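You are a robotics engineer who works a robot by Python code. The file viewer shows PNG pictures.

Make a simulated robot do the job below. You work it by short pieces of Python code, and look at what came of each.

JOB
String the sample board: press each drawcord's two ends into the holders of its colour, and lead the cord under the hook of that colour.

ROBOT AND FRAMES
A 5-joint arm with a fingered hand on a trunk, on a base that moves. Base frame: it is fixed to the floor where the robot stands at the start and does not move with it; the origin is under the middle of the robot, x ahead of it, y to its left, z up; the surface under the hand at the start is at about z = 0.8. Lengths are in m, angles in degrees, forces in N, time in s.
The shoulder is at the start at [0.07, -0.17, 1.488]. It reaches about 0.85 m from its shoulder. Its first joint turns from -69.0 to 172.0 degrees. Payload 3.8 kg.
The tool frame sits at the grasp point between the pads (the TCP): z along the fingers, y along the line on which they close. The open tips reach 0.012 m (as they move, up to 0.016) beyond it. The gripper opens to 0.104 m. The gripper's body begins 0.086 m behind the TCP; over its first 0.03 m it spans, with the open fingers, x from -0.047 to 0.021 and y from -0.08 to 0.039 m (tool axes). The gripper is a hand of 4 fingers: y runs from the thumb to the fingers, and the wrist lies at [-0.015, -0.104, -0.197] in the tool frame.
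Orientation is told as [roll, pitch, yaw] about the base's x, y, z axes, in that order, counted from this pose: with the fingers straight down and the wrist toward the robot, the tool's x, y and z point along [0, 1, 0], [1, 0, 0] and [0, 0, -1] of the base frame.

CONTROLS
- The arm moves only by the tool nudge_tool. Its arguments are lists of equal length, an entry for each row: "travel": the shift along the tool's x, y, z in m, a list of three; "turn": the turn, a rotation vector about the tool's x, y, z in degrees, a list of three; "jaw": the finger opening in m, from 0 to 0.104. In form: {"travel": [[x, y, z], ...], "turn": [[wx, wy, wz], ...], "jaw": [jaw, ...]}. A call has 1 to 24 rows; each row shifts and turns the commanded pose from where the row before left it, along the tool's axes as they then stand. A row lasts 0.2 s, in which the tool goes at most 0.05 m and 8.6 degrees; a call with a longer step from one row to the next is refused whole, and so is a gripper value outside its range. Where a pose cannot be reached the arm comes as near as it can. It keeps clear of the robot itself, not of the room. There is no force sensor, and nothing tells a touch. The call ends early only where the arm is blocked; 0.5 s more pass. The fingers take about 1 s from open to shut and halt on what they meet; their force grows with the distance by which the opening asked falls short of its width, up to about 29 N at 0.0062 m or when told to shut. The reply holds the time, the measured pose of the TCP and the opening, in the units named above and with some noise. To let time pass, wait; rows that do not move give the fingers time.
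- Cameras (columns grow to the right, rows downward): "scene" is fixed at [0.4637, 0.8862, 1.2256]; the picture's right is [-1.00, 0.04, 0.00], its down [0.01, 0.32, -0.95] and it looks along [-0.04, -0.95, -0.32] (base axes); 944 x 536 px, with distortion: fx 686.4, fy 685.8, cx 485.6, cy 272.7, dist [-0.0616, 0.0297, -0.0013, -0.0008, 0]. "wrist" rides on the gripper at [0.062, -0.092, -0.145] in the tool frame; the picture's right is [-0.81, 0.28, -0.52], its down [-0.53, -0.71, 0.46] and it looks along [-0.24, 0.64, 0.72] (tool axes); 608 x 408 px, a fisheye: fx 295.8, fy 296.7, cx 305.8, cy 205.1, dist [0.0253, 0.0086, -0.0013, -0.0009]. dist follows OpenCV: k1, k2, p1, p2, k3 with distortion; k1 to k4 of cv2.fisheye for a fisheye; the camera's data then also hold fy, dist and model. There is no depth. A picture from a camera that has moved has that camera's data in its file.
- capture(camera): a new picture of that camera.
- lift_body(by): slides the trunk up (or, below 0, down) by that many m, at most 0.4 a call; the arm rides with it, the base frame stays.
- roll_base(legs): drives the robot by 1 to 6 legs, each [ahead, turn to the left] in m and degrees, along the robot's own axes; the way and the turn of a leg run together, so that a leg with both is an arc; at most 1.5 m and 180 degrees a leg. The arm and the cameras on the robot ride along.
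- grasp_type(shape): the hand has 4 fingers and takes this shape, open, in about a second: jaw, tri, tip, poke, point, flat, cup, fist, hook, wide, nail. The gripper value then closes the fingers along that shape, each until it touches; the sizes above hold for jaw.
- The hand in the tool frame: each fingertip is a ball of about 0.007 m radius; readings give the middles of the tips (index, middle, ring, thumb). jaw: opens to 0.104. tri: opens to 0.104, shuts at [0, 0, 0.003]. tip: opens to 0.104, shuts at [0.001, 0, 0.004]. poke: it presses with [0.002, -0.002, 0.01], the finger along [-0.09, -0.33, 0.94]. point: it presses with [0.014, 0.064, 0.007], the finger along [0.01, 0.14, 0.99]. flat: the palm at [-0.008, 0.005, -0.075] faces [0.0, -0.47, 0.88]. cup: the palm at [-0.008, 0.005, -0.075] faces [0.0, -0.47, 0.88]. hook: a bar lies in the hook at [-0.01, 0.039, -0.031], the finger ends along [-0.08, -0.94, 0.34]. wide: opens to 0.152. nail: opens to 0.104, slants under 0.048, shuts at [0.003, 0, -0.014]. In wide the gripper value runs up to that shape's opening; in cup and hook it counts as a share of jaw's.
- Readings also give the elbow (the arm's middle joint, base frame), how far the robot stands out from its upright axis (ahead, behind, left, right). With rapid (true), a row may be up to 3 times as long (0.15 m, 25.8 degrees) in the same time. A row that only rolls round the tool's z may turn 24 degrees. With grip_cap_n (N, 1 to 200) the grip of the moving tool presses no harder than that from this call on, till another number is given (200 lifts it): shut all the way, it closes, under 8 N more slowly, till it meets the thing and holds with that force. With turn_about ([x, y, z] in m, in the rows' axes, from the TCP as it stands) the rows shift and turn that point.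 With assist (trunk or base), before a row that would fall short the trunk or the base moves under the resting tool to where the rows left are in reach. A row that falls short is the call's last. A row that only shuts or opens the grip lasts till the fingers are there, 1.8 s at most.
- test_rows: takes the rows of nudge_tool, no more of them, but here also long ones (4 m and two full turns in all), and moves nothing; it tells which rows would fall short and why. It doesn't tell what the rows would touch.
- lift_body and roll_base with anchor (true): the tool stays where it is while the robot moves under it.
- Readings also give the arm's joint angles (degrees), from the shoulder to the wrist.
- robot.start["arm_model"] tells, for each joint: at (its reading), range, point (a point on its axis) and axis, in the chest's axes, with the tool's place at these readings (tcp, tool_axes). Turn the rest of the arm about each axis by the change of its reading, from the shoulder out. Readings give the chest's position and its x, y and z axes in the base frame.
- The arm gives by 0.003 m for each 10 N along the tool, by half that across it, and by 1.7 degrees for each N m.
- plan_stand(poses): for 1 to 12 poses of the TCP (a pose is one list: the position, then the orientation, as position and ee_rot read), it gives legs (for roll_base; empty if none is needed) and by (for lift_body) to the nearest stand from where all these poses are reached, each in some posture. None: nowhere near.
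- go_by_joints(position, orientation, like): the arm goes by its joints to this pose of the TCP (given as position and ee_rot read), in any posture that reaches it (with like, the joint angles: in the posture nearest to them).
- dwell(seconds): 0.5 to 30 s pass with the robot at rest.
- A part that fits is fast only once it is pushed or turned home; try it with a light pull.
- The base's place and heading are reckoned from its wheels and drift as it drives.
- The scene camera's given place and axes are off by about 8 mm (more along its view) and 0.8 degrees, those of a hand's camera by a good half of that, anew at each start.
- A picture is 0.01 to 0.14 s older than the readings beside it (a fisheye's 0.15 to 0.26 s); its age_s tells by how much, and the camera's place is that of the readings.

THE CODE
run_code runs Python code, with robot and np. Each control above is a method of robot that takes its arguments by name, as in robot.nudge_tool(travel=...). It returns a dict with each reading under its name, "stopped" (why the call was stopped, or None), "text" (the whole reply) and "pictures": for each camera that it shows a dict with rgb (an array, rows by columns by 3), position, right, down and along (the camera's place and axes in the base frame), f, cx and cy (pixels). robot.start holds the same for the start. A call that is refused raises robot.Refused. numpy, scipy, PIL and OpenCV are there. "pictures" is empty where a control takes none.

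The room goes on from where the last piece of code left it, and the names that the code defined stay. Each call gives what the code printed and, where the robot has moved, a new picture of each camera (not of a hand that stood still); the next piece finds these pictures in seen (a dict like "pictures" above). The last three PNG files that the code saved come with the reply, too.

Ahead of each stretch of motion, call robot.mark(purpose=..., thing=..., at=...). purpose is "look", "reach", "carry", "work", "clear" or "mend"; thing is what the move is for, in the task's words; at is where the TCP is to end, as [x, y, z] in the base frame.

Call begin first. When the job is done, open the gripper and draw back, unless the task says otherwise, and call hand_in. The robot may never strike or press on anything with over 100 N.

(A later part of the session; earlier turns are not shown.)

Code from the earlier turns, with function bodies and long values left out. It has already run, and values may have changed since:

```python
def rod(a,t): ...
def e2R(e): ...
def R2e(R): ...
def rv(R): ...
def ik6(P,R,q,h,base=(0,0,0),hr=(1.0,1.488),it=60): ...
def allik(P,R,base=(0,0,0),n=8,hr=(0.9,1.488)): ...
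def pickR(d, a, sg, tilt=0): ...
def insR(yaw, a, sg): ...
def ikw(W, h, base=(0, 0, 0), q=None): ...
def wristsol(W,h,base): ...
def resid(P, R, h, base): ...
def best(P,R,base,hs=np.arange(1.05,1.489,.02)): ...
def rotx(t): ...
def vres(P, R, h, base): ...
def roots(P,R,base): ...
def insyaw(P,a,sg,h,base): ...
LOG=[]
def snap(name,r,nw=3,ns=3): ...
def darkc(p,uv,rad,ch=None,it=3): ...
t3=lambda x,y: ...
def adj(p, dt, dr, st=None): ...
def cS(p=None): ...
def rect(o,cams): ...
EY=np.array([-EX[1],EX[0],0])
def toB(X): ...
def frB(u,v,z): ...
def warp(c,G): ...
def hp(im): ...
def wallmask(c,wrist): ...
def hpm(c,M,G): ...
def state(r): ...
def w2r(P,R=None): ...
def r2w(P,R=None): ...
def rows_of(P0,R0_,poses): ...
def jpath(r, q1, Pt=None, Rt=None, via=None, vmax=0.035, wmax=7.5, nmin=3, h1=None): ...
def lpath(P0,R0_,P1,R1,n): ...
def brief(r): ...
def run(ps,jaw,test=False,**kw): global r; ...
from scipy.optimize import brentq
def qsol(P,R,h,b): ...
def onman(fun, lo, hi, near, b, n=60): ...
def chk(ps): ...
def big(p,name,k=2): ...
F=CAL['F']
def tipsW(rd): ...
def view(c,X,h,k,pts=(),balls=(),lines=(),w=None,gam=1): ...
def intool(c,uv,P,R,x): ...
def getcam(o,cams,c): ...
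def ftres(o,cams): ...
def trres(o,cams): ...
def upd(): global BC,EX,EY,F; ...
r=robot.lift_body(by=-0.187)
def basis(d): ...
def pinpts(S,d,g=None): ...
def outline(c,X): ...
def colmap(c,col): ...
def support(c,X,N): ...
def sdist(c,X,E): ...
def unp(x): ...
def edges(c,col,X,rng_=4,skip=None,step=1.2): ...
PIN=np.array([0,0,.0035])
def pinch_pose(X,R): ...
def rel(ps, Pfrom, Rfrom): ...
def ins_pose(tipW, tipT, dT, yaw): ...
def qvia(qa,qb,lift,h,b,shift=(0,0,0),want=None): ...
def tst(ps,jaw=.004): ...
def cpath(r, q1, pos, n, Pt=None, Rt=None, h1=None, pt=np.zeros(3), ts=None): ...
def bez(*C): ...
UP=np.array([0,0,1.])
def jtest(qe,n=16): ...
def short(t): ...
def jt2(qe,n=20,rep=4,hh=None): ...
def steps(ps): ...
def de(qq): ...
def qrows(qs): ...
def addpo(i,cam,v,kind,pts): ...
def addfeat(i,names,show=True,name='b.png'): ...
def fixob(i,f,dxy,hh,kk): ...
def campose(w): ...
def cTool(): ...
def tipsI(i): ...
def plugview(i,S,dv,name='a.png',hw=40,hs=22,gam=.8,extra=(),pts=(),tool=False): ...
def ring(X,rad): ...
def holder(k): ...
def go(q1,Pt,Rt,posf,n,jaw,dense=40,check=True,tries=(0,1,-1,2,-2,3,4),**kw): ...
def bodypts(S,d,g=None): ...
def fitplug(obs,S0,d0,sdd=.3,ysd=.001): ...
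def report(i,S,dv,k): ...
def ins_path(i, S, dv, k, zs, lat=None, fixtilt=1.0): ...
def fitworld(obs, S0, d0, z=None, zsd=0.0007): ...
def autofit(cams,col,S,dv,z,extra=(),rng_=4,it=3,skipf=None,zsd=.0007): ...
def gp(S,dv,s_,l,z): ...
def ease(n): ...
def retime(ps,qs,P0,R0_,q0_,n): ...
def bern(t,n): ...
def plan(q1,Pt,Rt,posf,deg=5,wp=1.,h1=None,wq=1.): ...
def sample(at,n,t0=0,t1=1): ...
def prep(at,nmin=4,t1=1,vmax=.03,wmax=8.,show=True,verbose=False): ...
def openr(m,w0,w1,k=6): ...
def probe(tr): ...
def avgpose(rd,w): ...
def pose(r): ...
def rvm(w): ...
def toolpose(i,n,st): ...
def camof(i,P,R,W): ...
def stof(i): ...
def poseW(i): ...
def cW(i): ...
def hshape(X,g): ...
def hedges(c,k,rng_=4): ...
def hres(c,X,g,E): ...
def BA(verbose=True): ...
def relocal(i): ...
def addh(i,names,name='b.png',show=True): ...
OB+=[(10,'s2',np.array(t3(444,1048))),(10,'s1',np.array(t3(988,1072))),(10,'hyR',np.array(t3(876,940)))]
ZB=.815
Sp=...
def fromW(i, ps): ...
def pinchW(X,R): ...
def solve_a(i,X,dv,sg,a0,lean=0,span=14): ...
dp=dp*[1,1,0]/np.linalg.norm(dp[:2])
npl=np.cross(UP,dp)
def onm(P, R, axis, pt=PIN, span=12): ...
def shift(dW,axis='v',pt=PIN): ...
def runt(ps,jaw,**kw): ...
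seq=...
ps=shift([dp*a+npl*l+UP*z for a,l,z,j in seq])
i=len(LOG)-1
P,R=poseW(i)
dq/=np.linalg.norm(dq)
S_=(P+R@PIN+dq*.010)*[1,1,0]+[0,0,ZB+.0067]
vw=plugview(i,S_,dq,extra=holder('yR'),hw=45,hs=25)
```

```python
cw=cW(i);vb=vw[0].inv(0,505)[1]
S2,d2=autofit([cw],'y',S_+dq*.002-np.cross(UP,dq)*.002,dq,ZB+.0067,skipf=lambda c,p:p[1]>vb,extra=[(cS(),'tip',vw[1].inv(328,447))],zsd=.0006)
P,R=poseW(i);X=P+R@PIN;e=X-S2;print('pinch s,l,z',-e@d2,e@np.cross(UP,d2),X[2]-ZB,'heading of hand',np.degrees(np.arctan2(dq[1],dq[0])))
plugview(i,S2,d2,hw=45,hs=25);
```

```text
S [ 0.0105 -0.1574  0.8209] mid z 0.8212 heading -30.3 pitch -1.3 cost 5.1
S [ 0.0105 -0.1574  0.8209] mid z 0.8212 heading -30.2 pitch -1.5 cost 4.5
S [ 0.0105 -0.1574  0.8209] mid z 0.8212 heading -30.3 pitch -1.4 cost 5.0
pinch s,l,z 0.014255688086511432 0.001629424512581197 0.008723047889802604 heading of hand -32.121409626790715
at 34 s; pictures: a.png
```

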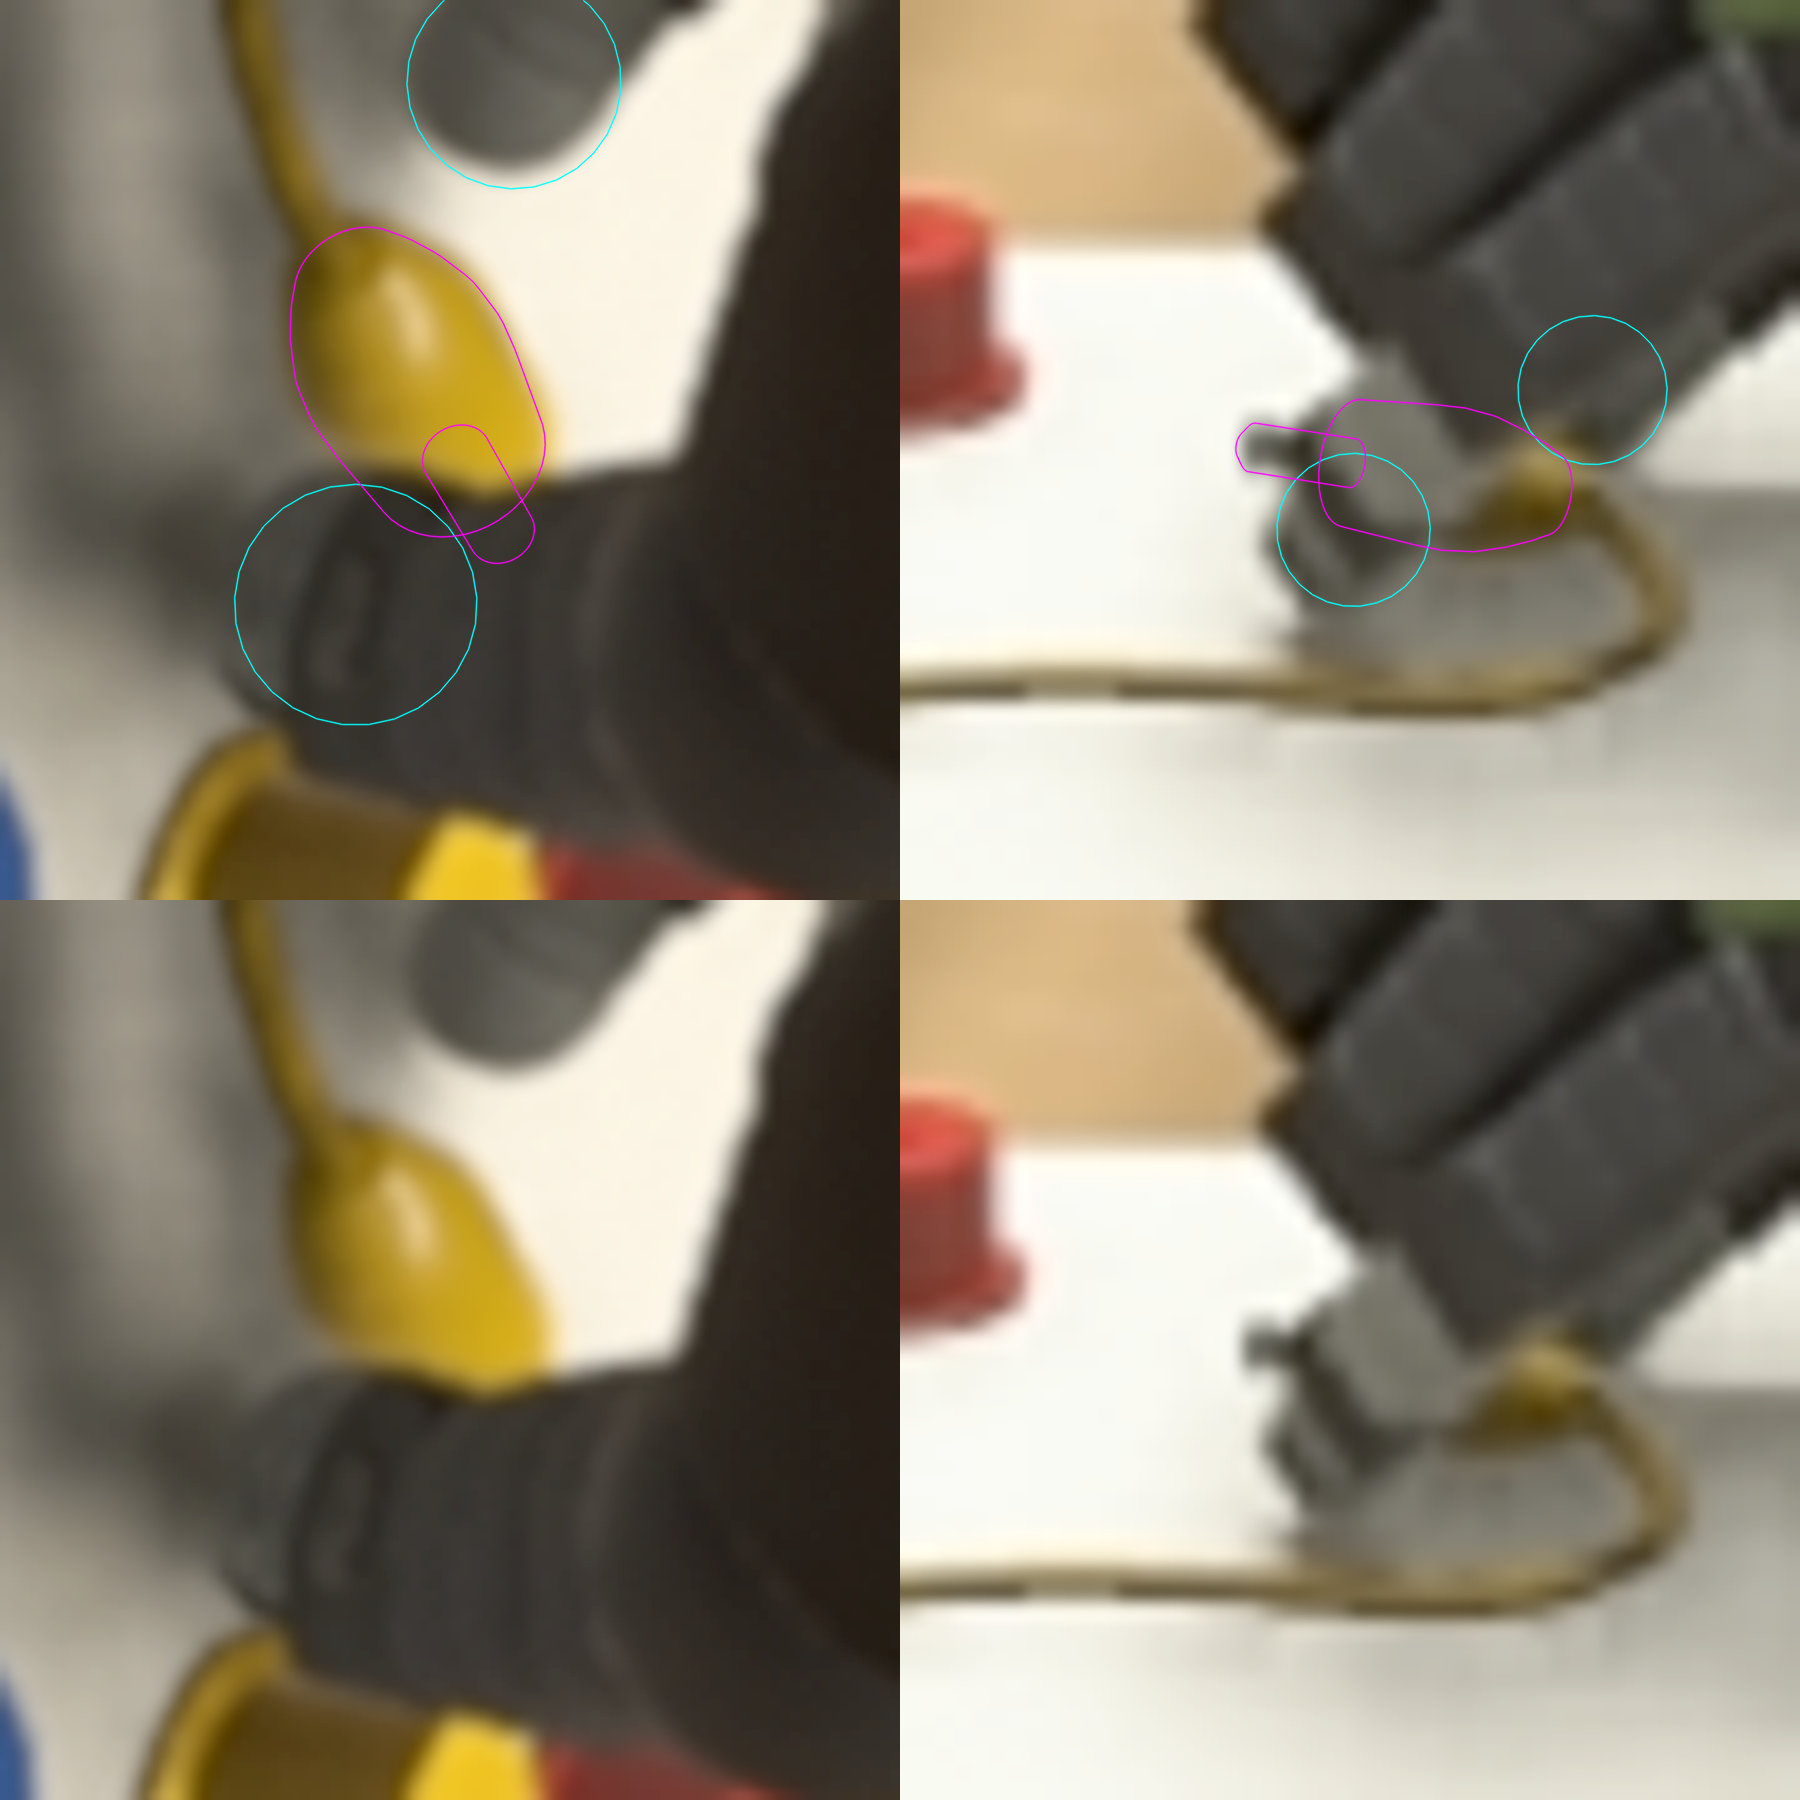

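```python
d2=d2*[1,1,0]/np.linalg.norm(d2[:2]);n2=np.cross(UP,d2)
seq=[(.002,0,-.0005,.024),(.0038,-.0007,-.0016,.024),(.0038,-.001,-.002,.020),(.0038,-.001,-.002,.016),(.0038,-.001,-.002,.012),(.0038,-.001,-.002,.008),(.0038,-.001,-.002,.003)]
ps=shift([d2*a+n2*l+UP*z for a,l,z,j in seq],axis='y')
runt(ps,[j for *_,j in seq])
d=snap('pinched fallen yR',r,4,8);i=len(LOG)-1;addh(i,['hbR','hyR'],show=False);print(r['fingertips'],toB(tipsI(i))[[0,3]])
vw=plugview(i,S2-d2*.001,d2,hw=36,hs=22)
```

```text
turns [-0.2 -0.2 -0.2 -0.2 -0.2 -0.2 -0.2]
t 36.2 stopped None P [ 0.4862 -0.1873  0.8248] B [-0.0007 -0.1516  0.8248] e [-38.9, -0.3, 57.6] w 0.0162 q [-33.4  42.4 115.9 -32.8  -7.3] h 1.3003
["joints allow a turn about the tool's z of: [0.0, 0.0]"]
  err mm [0.6 0.5 0.9] deg [ 0.14 -0.05 -0.05]
15 n [ 0.2 -0.4  0.6 -0.1 -0.4 -0.3] {'hbR': 90, 'hyR': 50}
[[0.0009, 0.0116, 0.0019], [-0.0082, -0.0026, -0.057], [-0.0239, -0.0056, -0.0666], [-0.0022, -0.0099, 0.0004]] [[ 0.0045 -0.1415  0.8234]
 [-0.0025 -0.1619  0.8264]]
at 36 s; pictures: scene, wrist, a.png
```

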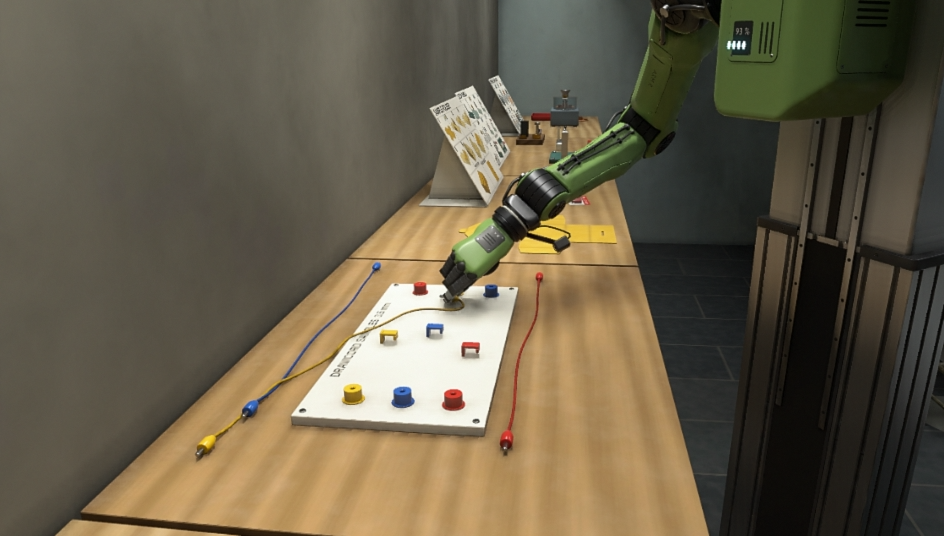

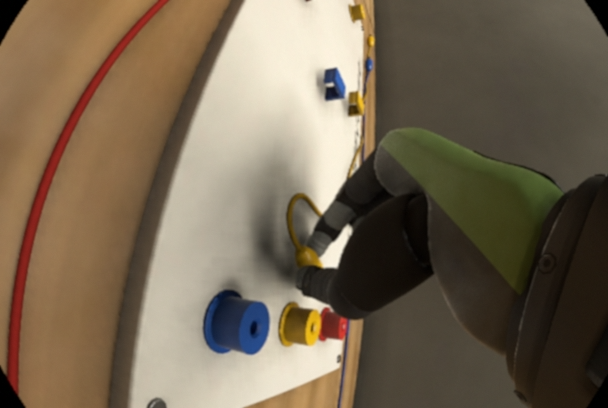

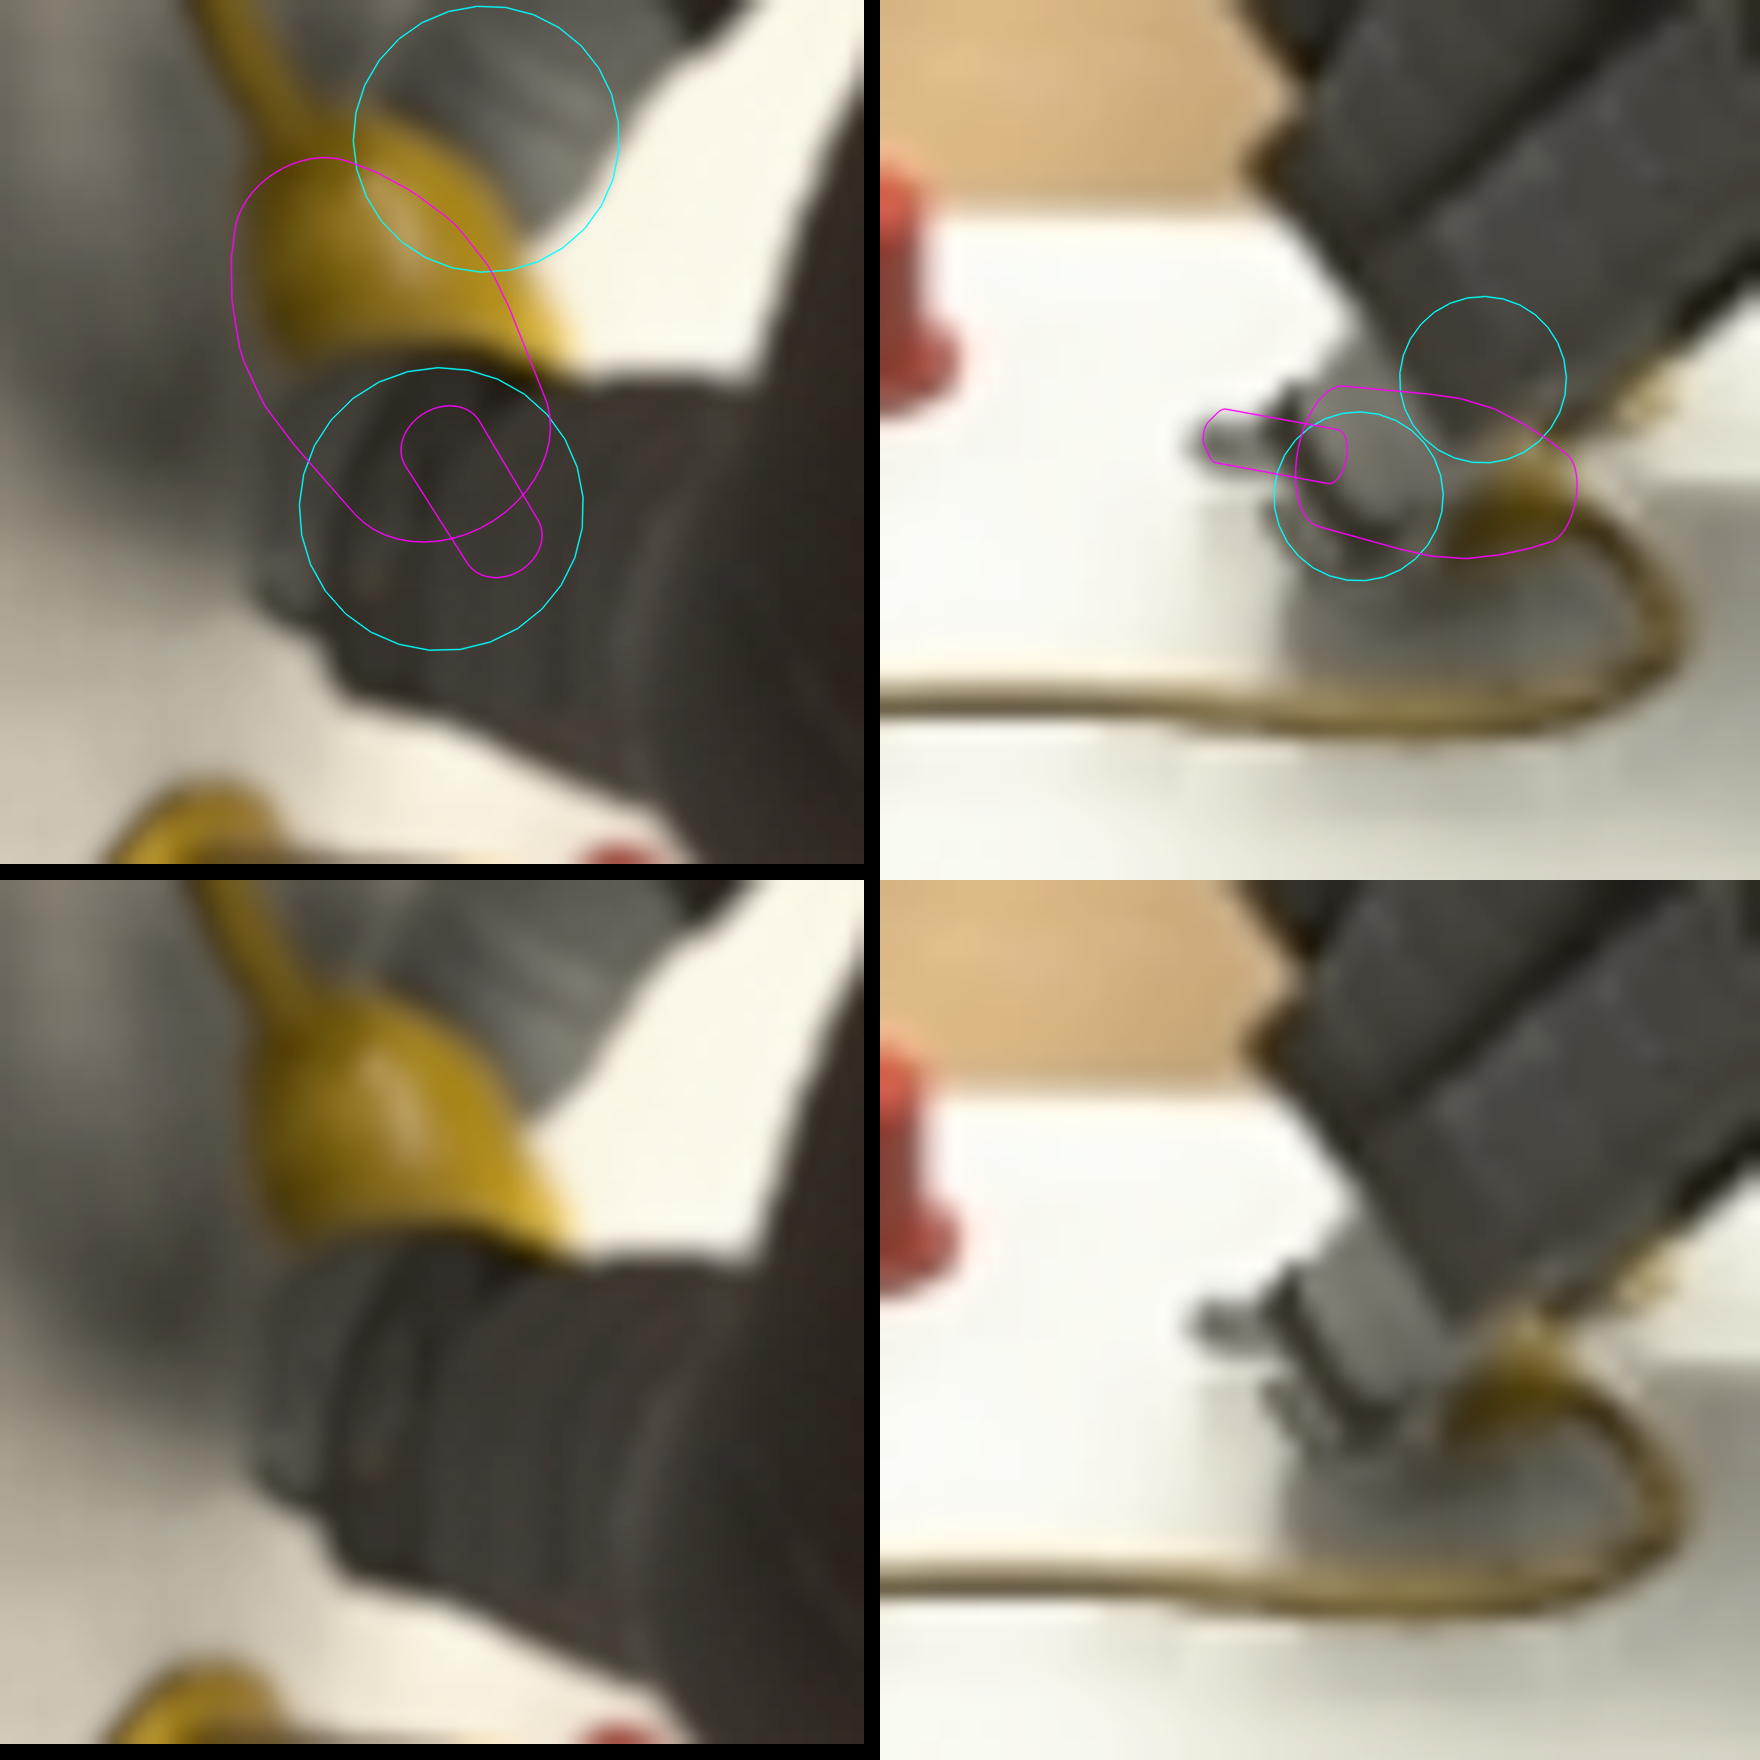

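```python
PO=[];addpo(i,'S',vw[1],'tip',[(312,447)])
addpo(i,'W',vw[0],'edge',[(345,108),(410,122),(470,172),(520,245),(572,335),(245,190),(250,280),(285,355)]);addpo(i,'W',vw[0],'tail',[(300,160)])
P,R=poseW(i);Sg,dg=fitplug(PO,R.T@(S2-P),R.T@d2,sdd=.08,ysd=.0015)
q,h,b=state(r);tipT=Sg+dg*.012
yw,PH,RH,qH=onman(lambda y:(*ins_pose(F['hyR']+[0,0,.010],tipT,dg,y),h),30,140,90,b);print(yw,qH)
P0=pose(r)[0];posf=bez(P0,P0+.06*UP,PH+.03*UP+.01*EY,PH)
at=plan(qH,PH,RH,posf)
robot.mark(purpose='carry',thing='yellow drawcord, right end',at=PH.round(3).tolist())
ps=prep(at,t1=.3,verbose=True);print(R2e(ps[-1][1]))
run(ps,.003)
d=snap('lifted yR',r,4,10);i=len(LOG)-1;addh(i,['hbR','hyR'],show=False);print(r['fingertips'])
vw=plugview(i,Sg,dg,tool=True,hw=36,hs=22)
```

```text
S [-0.0055  0.0031  0.0097] d [-0.7953  0.0903  0.5995] a 53.0 tip [-0.015   0.0042  0.0169] sd [0.6 0.8 0.7] pinch 8.3 axis off [1.1 2.3 1.2] cost 3.9 off [ 0.  -0.1]
94.2020964929858 [-44.1639  67.2744  87.9625  25.0327 121.4992]
rows 6 (np.float64(0.0103), np.float64(7.58)) q range [-47.  45. 108. -29.  -4.] [-35.  76. 116.   4.  35.]
max u [-0.033 -0.003  0.015 -0.006  0.011  0.019  0.011 -0.126 -0.075  0.03 ] 
min z [0.893 0.852 0.828 0.825 0.853 0.91  0.928 0.901 0.989 0.869]
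[[ 0.    -0.152  0.829]
 [ 0.001 -0.154  0.847]
 [-0.001 -0.157  0.861]]
[-17.7456 -12.2509  68.8928]
t 37.9 stopped None P [ 0.4849 -0.1932  0.8633] B [-0.0011 -0.1577  0.8633] e [-17.9, -12.2, 68.9] w 0.0152 q [-46.7  75.9 107.9   3.7  35.1] h 1.3003
["joints allow a turn about the tool's z of: [0.0, 0.0]"]
  err mm [ 0.3  0.4 -0.3] deg [-0.07 -0.17 -0.02]
16 n [ 1.1 -1.   0.7 -0.3 -1.2  0.4] {'hbR': 77, 'hyR': 37}
[[0.0011, 0.0128, 0.0031], [-0.0082, -0.0024, -0.0604], [-0.0265, -0.0032, -0.0664], [0.0012, -0.0109, 0.0023]]
at 38 s; pictures: scene, wrist, a.png
```

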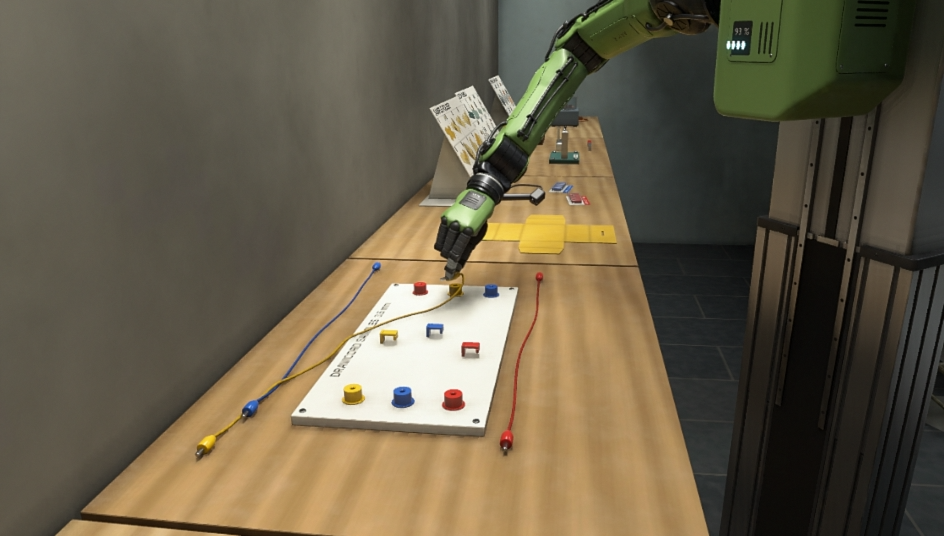

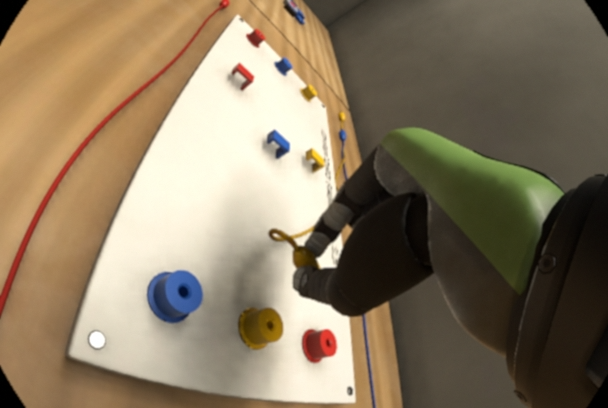

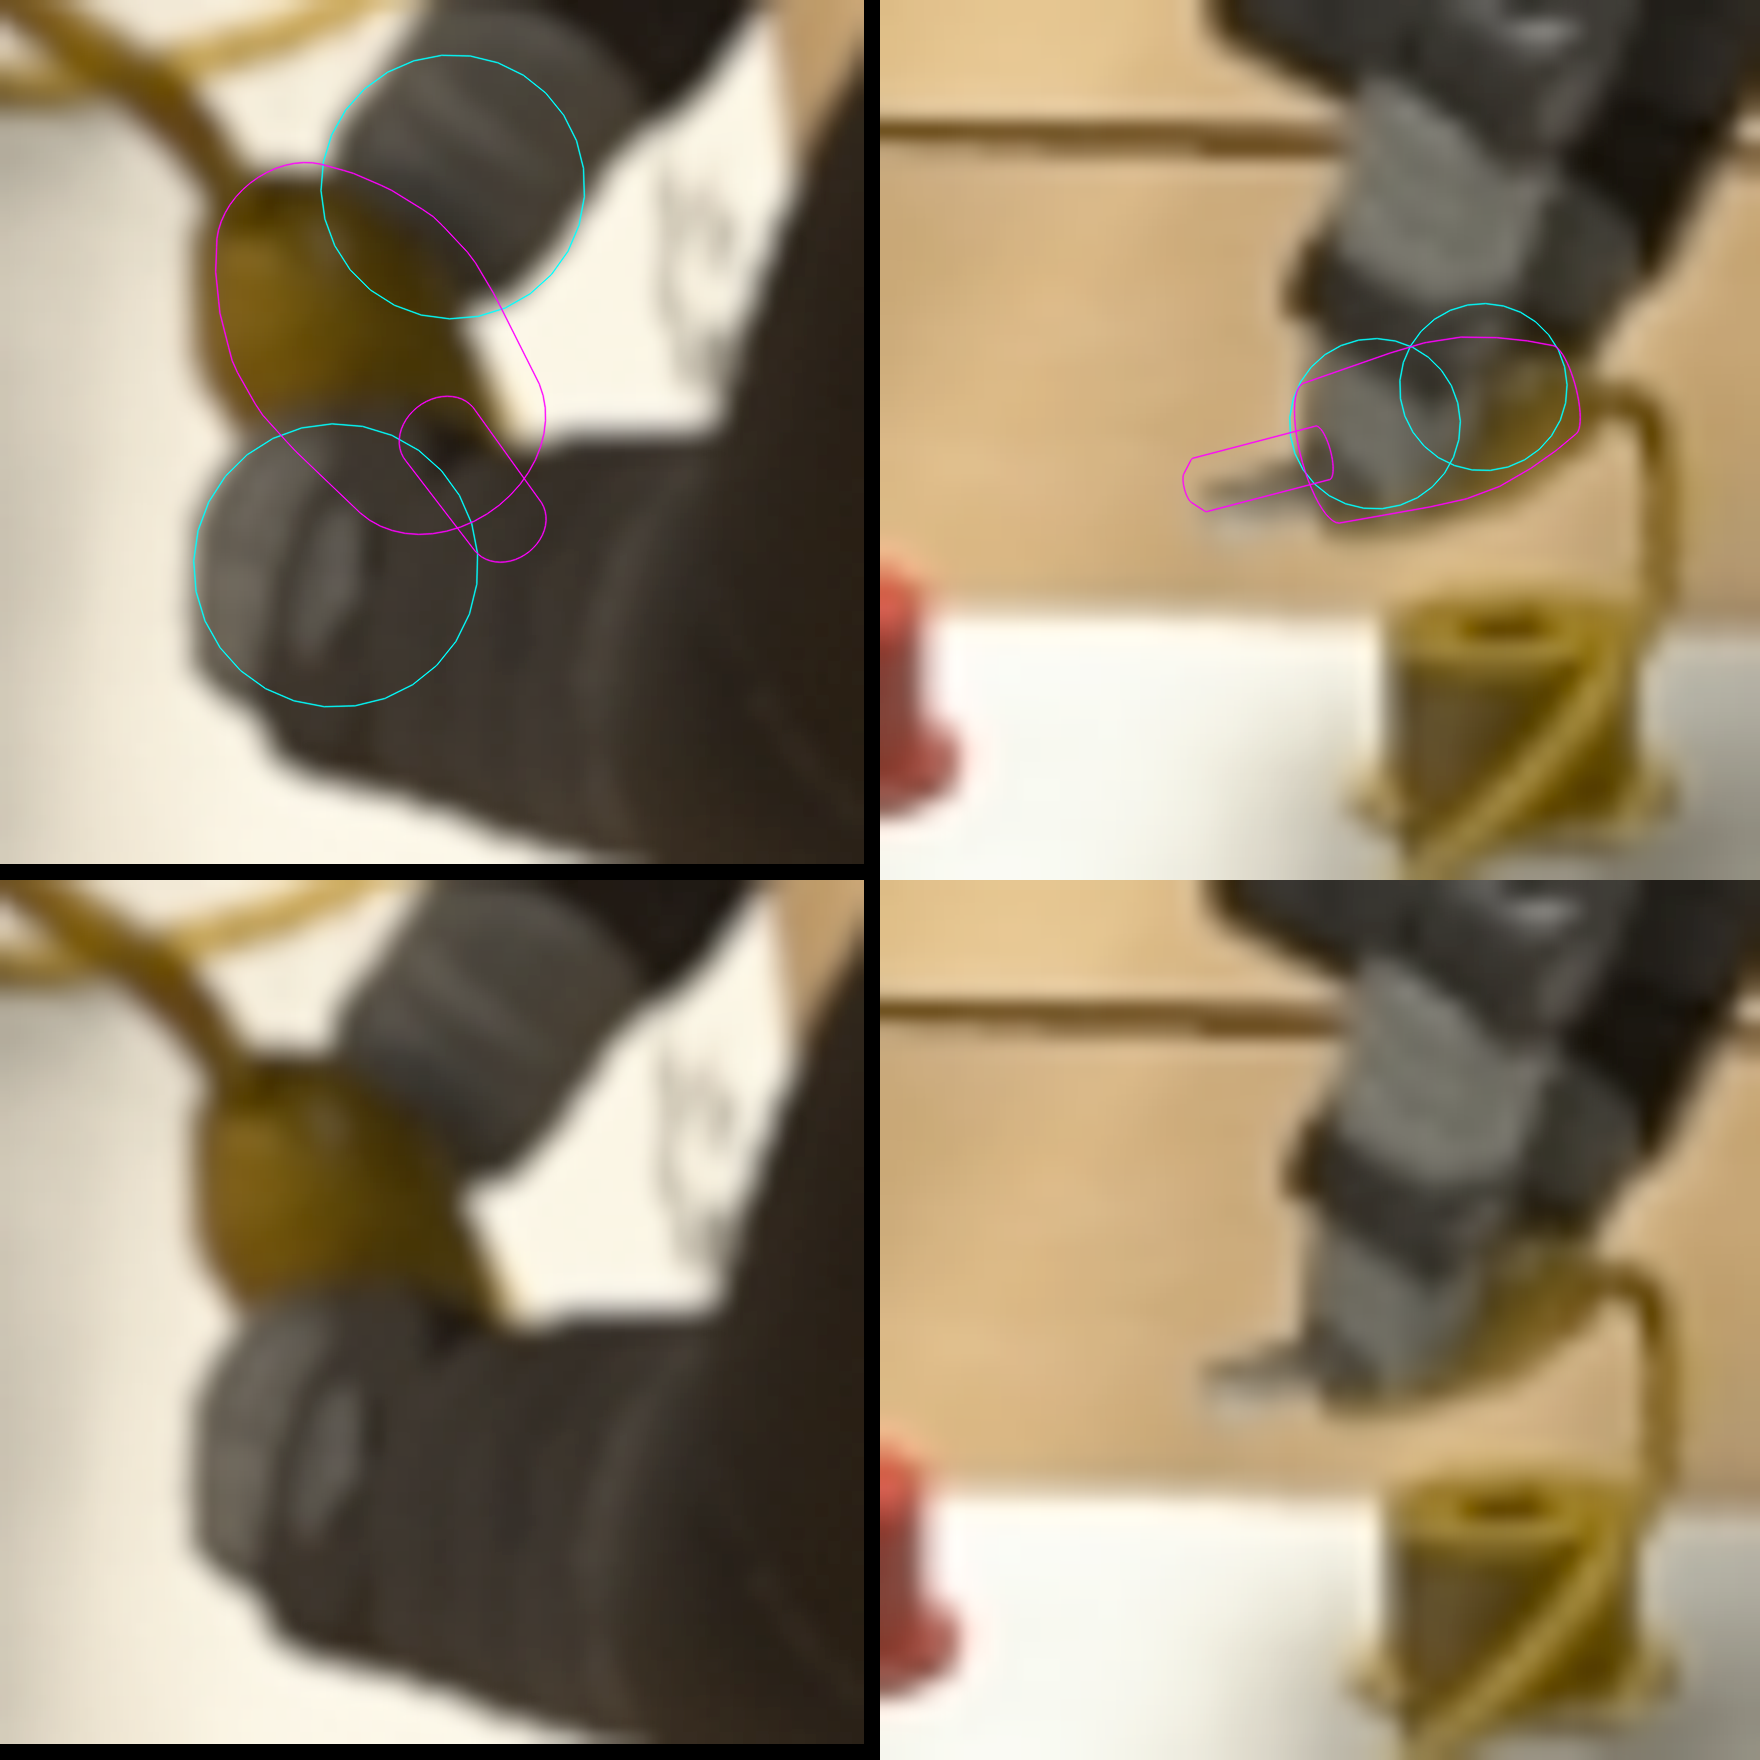

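```python
PO=[];addpo(i,'S',vw[1],'tip',[(322,514)]);addpo(i,'S',vw[1],'pin',[(360,505),(410,492)]);addpo(i,'S',vw[1],'tail',[(715,400)]);addpo(i,'S',vw[1],'edge',[(455,535),(520,530),(600,502),(680,460)])
addpo(i,'W',vw[0],'edge',[(290,172),(330,178),(470,325),(495,385),(520,430),(197,240),(195,320),(215,400),(240,432)]);addpo(i,'W',vw[0],'tail',[(248,212)])
addh(i,['hbR','hyR','hrR','hrL','hbL']);OB+=[(i,'s2',np.array([97.3,339.6])),(i,'s1',np.array([349.8,390.8]))];BA()
Sg,dg=fitplug(PO,Sg,dg,ysd=.0015)
vw=plugview(i,Sg,dg,tool=True,hw=36,hs=22)
```

```text
16 n [ 1.2 -1.   0.5 -0.1 -0.1 -0.1] {'hbR': 77, 'hyR': 40, 'hrR': 52, 'hrL': 0, 'hbL': 0}
cost 104.1 1382 S [ 0.001   0.0001 -0.0019 -0.004  -0.0073  0.0091] W [-0.0037 -0.0028  0.0021 -0.0083 -0.001   0.0044] sdW [0.0003 0.0004 0.0006 0.0016 0.0014 0.0016] 
zh 0.8297534267397257 0.00034585206140763745 zs 0.8147030336614602 bd [ 0.5103 -0.037  -0.1619  0.0619  0.3805] hg [0.0106 0.0136 0.014  0.0154] -0.5627352642833252 st [[ 0.     -0.     -0.    ]
 [-0.0016 -0.0013  0.0039]]
big [((10, 'hbR'), np.float64(2.6)), ((2, 'W', 0), np.float64(4.1))]
n {9: [-0.4, 0.4, -0.1, -0.0, 0.0, -0.1], 10: [-0.3, -0.0, 0.4, -0.6, -0.0, -0.0], 11: [-0.2, 0.1, 0.4, -0.2, -0.4, -0.4], 12: [-0.3, -0.1, 0.2, -0.0, -0.4, -0.7], 13: [-0.0, -0.5, 0.3, -0.0, -0.2, -0.6], 14: [-0.1, 0.3, 0.0, 0.1, -0.3, 1.0], 15: [-0.0, -0.1, 0.0, 0.0, 0.2, -0.3], 16: [0.9, -0.6, 0.0, 0.1, 0.0, -0.1]}
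S [-0.0044  0.0018  0.0109] d [-0.7688  0.0647  0.6363] a 50.4 tip [-0.0136  0.0026  0.0185] sd [0.5 1.  0.5] pinch 8.2 axis off [1.9 1.3 2.2] cost 11.0 off [0.2 0. ]
at 38 s; pictures: b.png, a.png
```

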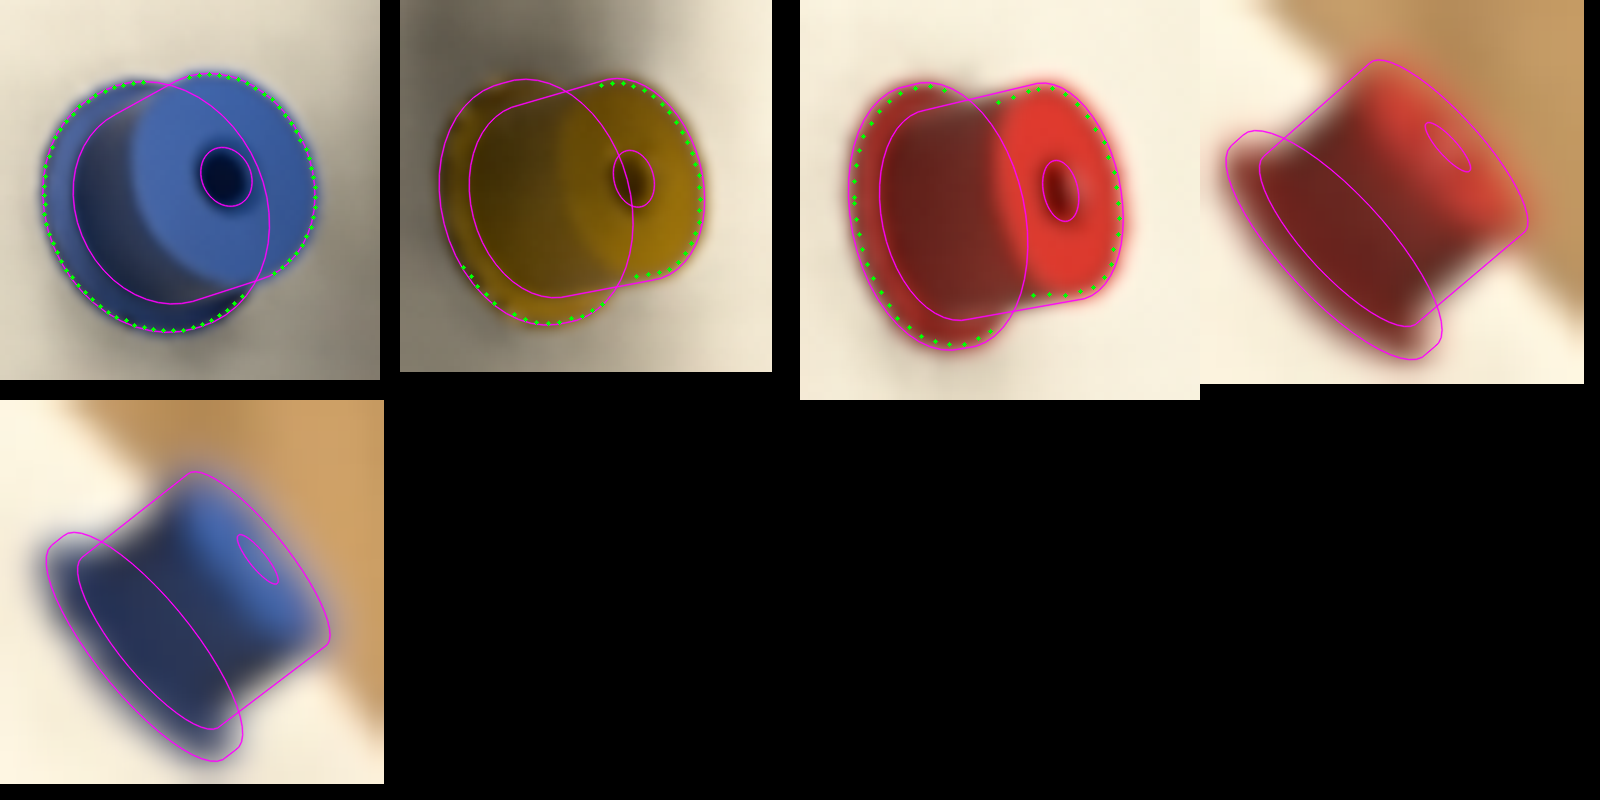

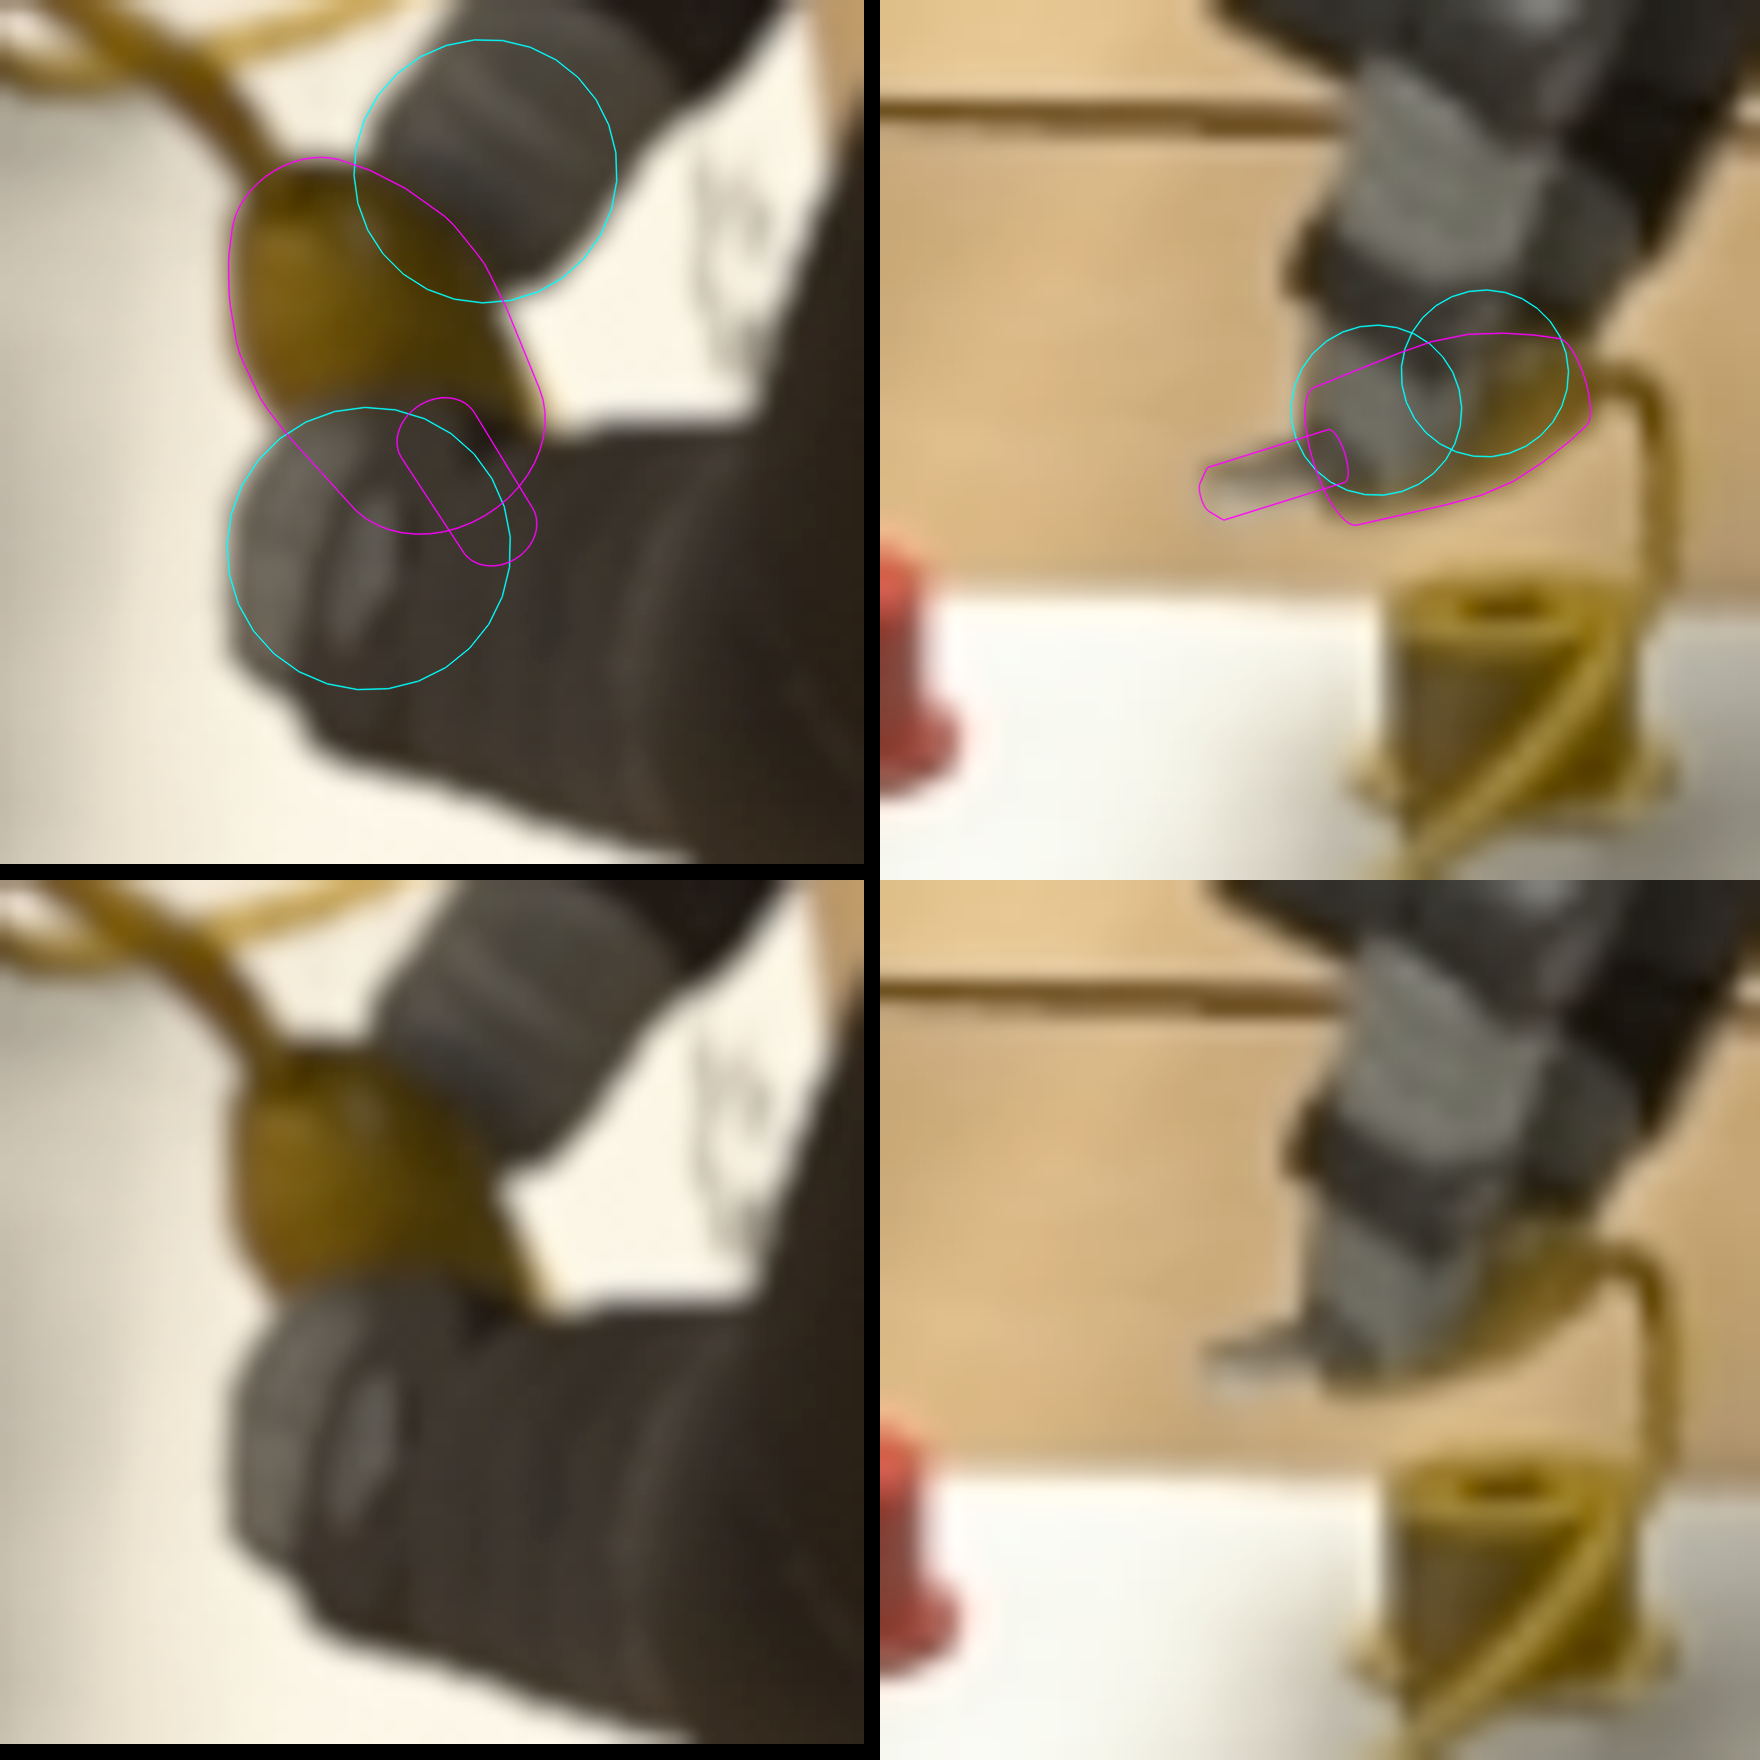

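```python
q,h,b=state(r);tipT=Sg+dg*.012
yw,PH,RH,qH=onman(lambda y:(*ins_pose(F['hyR']+[0,0,.009],tipT,dg,y),h),30,140,90,b);print(yw,qH)
P0=pose(r)[0];at=plan(qH,PH,RH,bez(P0,P0+.02*UP,PH+.02*UP+.005*EY,PH))
ps=prep(at,verbose=True)
run(ps,.003)
d=snap('hover2 hyR',r,4,10);i=len(LOG)-1;addh(i,['hbR','hyR'],show=False);print(r['fingertips']);report(i,Sg,dg,'yR')
vw=plugview(i,Sg,dg,tool=True,hw=36,hs=22,extra=holder('yR'))
```

```text
94.93553419939144 [-44.5801  68.2196  88.5766  23.957  118.8856]
rows 15 (np.float64(0.0044), np.float64(7.61)) q range [-48.  68.  89.   5.  38.] [-45.  82. 107.  24. 119.]
max u [ 0.051  0.055  0.034 -0.007  0.046  0.065  0.046 -0.067 -0.032  0.052] 
min z [0.923 0.881 0.857 0.854 0.863 0.873 0.882 0.964 0.982 0.846]
[[-0.001 -0.158  0.865]
 [-0.001 -0.16   0.871]
 [-0.001 -0.167  0.876]
 [-0.    -0.176  0.877]
 [-0.    -0.184  0.875]
 [-0.    -0.191  0.87 ]
 [-0.    -0.195  0.864]
 [-0.    -0.196  0.861]]
t 41.3 stopped None P [ 0.4794 -0.2322  0.8612] B [ 0.0002 -0.1971  0.8612] e [50.3, 3.9, 1.8] w 0.0137 q [-44.7  68.5  88.6  24.  119. ] h 1.3003
["joints allow a turn about the tool's z of: [0.0, 0.0]"]
  err mm [ 0.  -1.2  0.1] deg [-0.1   0.14  0.13]
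17 n [-0.3 -0.2 -0.3  0.  -0.6  0.6] {'hbR': 48, 'hyR': 14}
[[0.002, 0.0114, 0.0032], [-0.0077, -0.0025, -0.0595], [-0.0265, -0.0032, -0.0664], [0.0012, -0.0109, 0.0023]]
tip-hole (u,v,z) mm [-0.  -1.4  8.8] tilt deg [-0.1 -0.1]
at 41 s; pictures: scene, wrist, a.png
```

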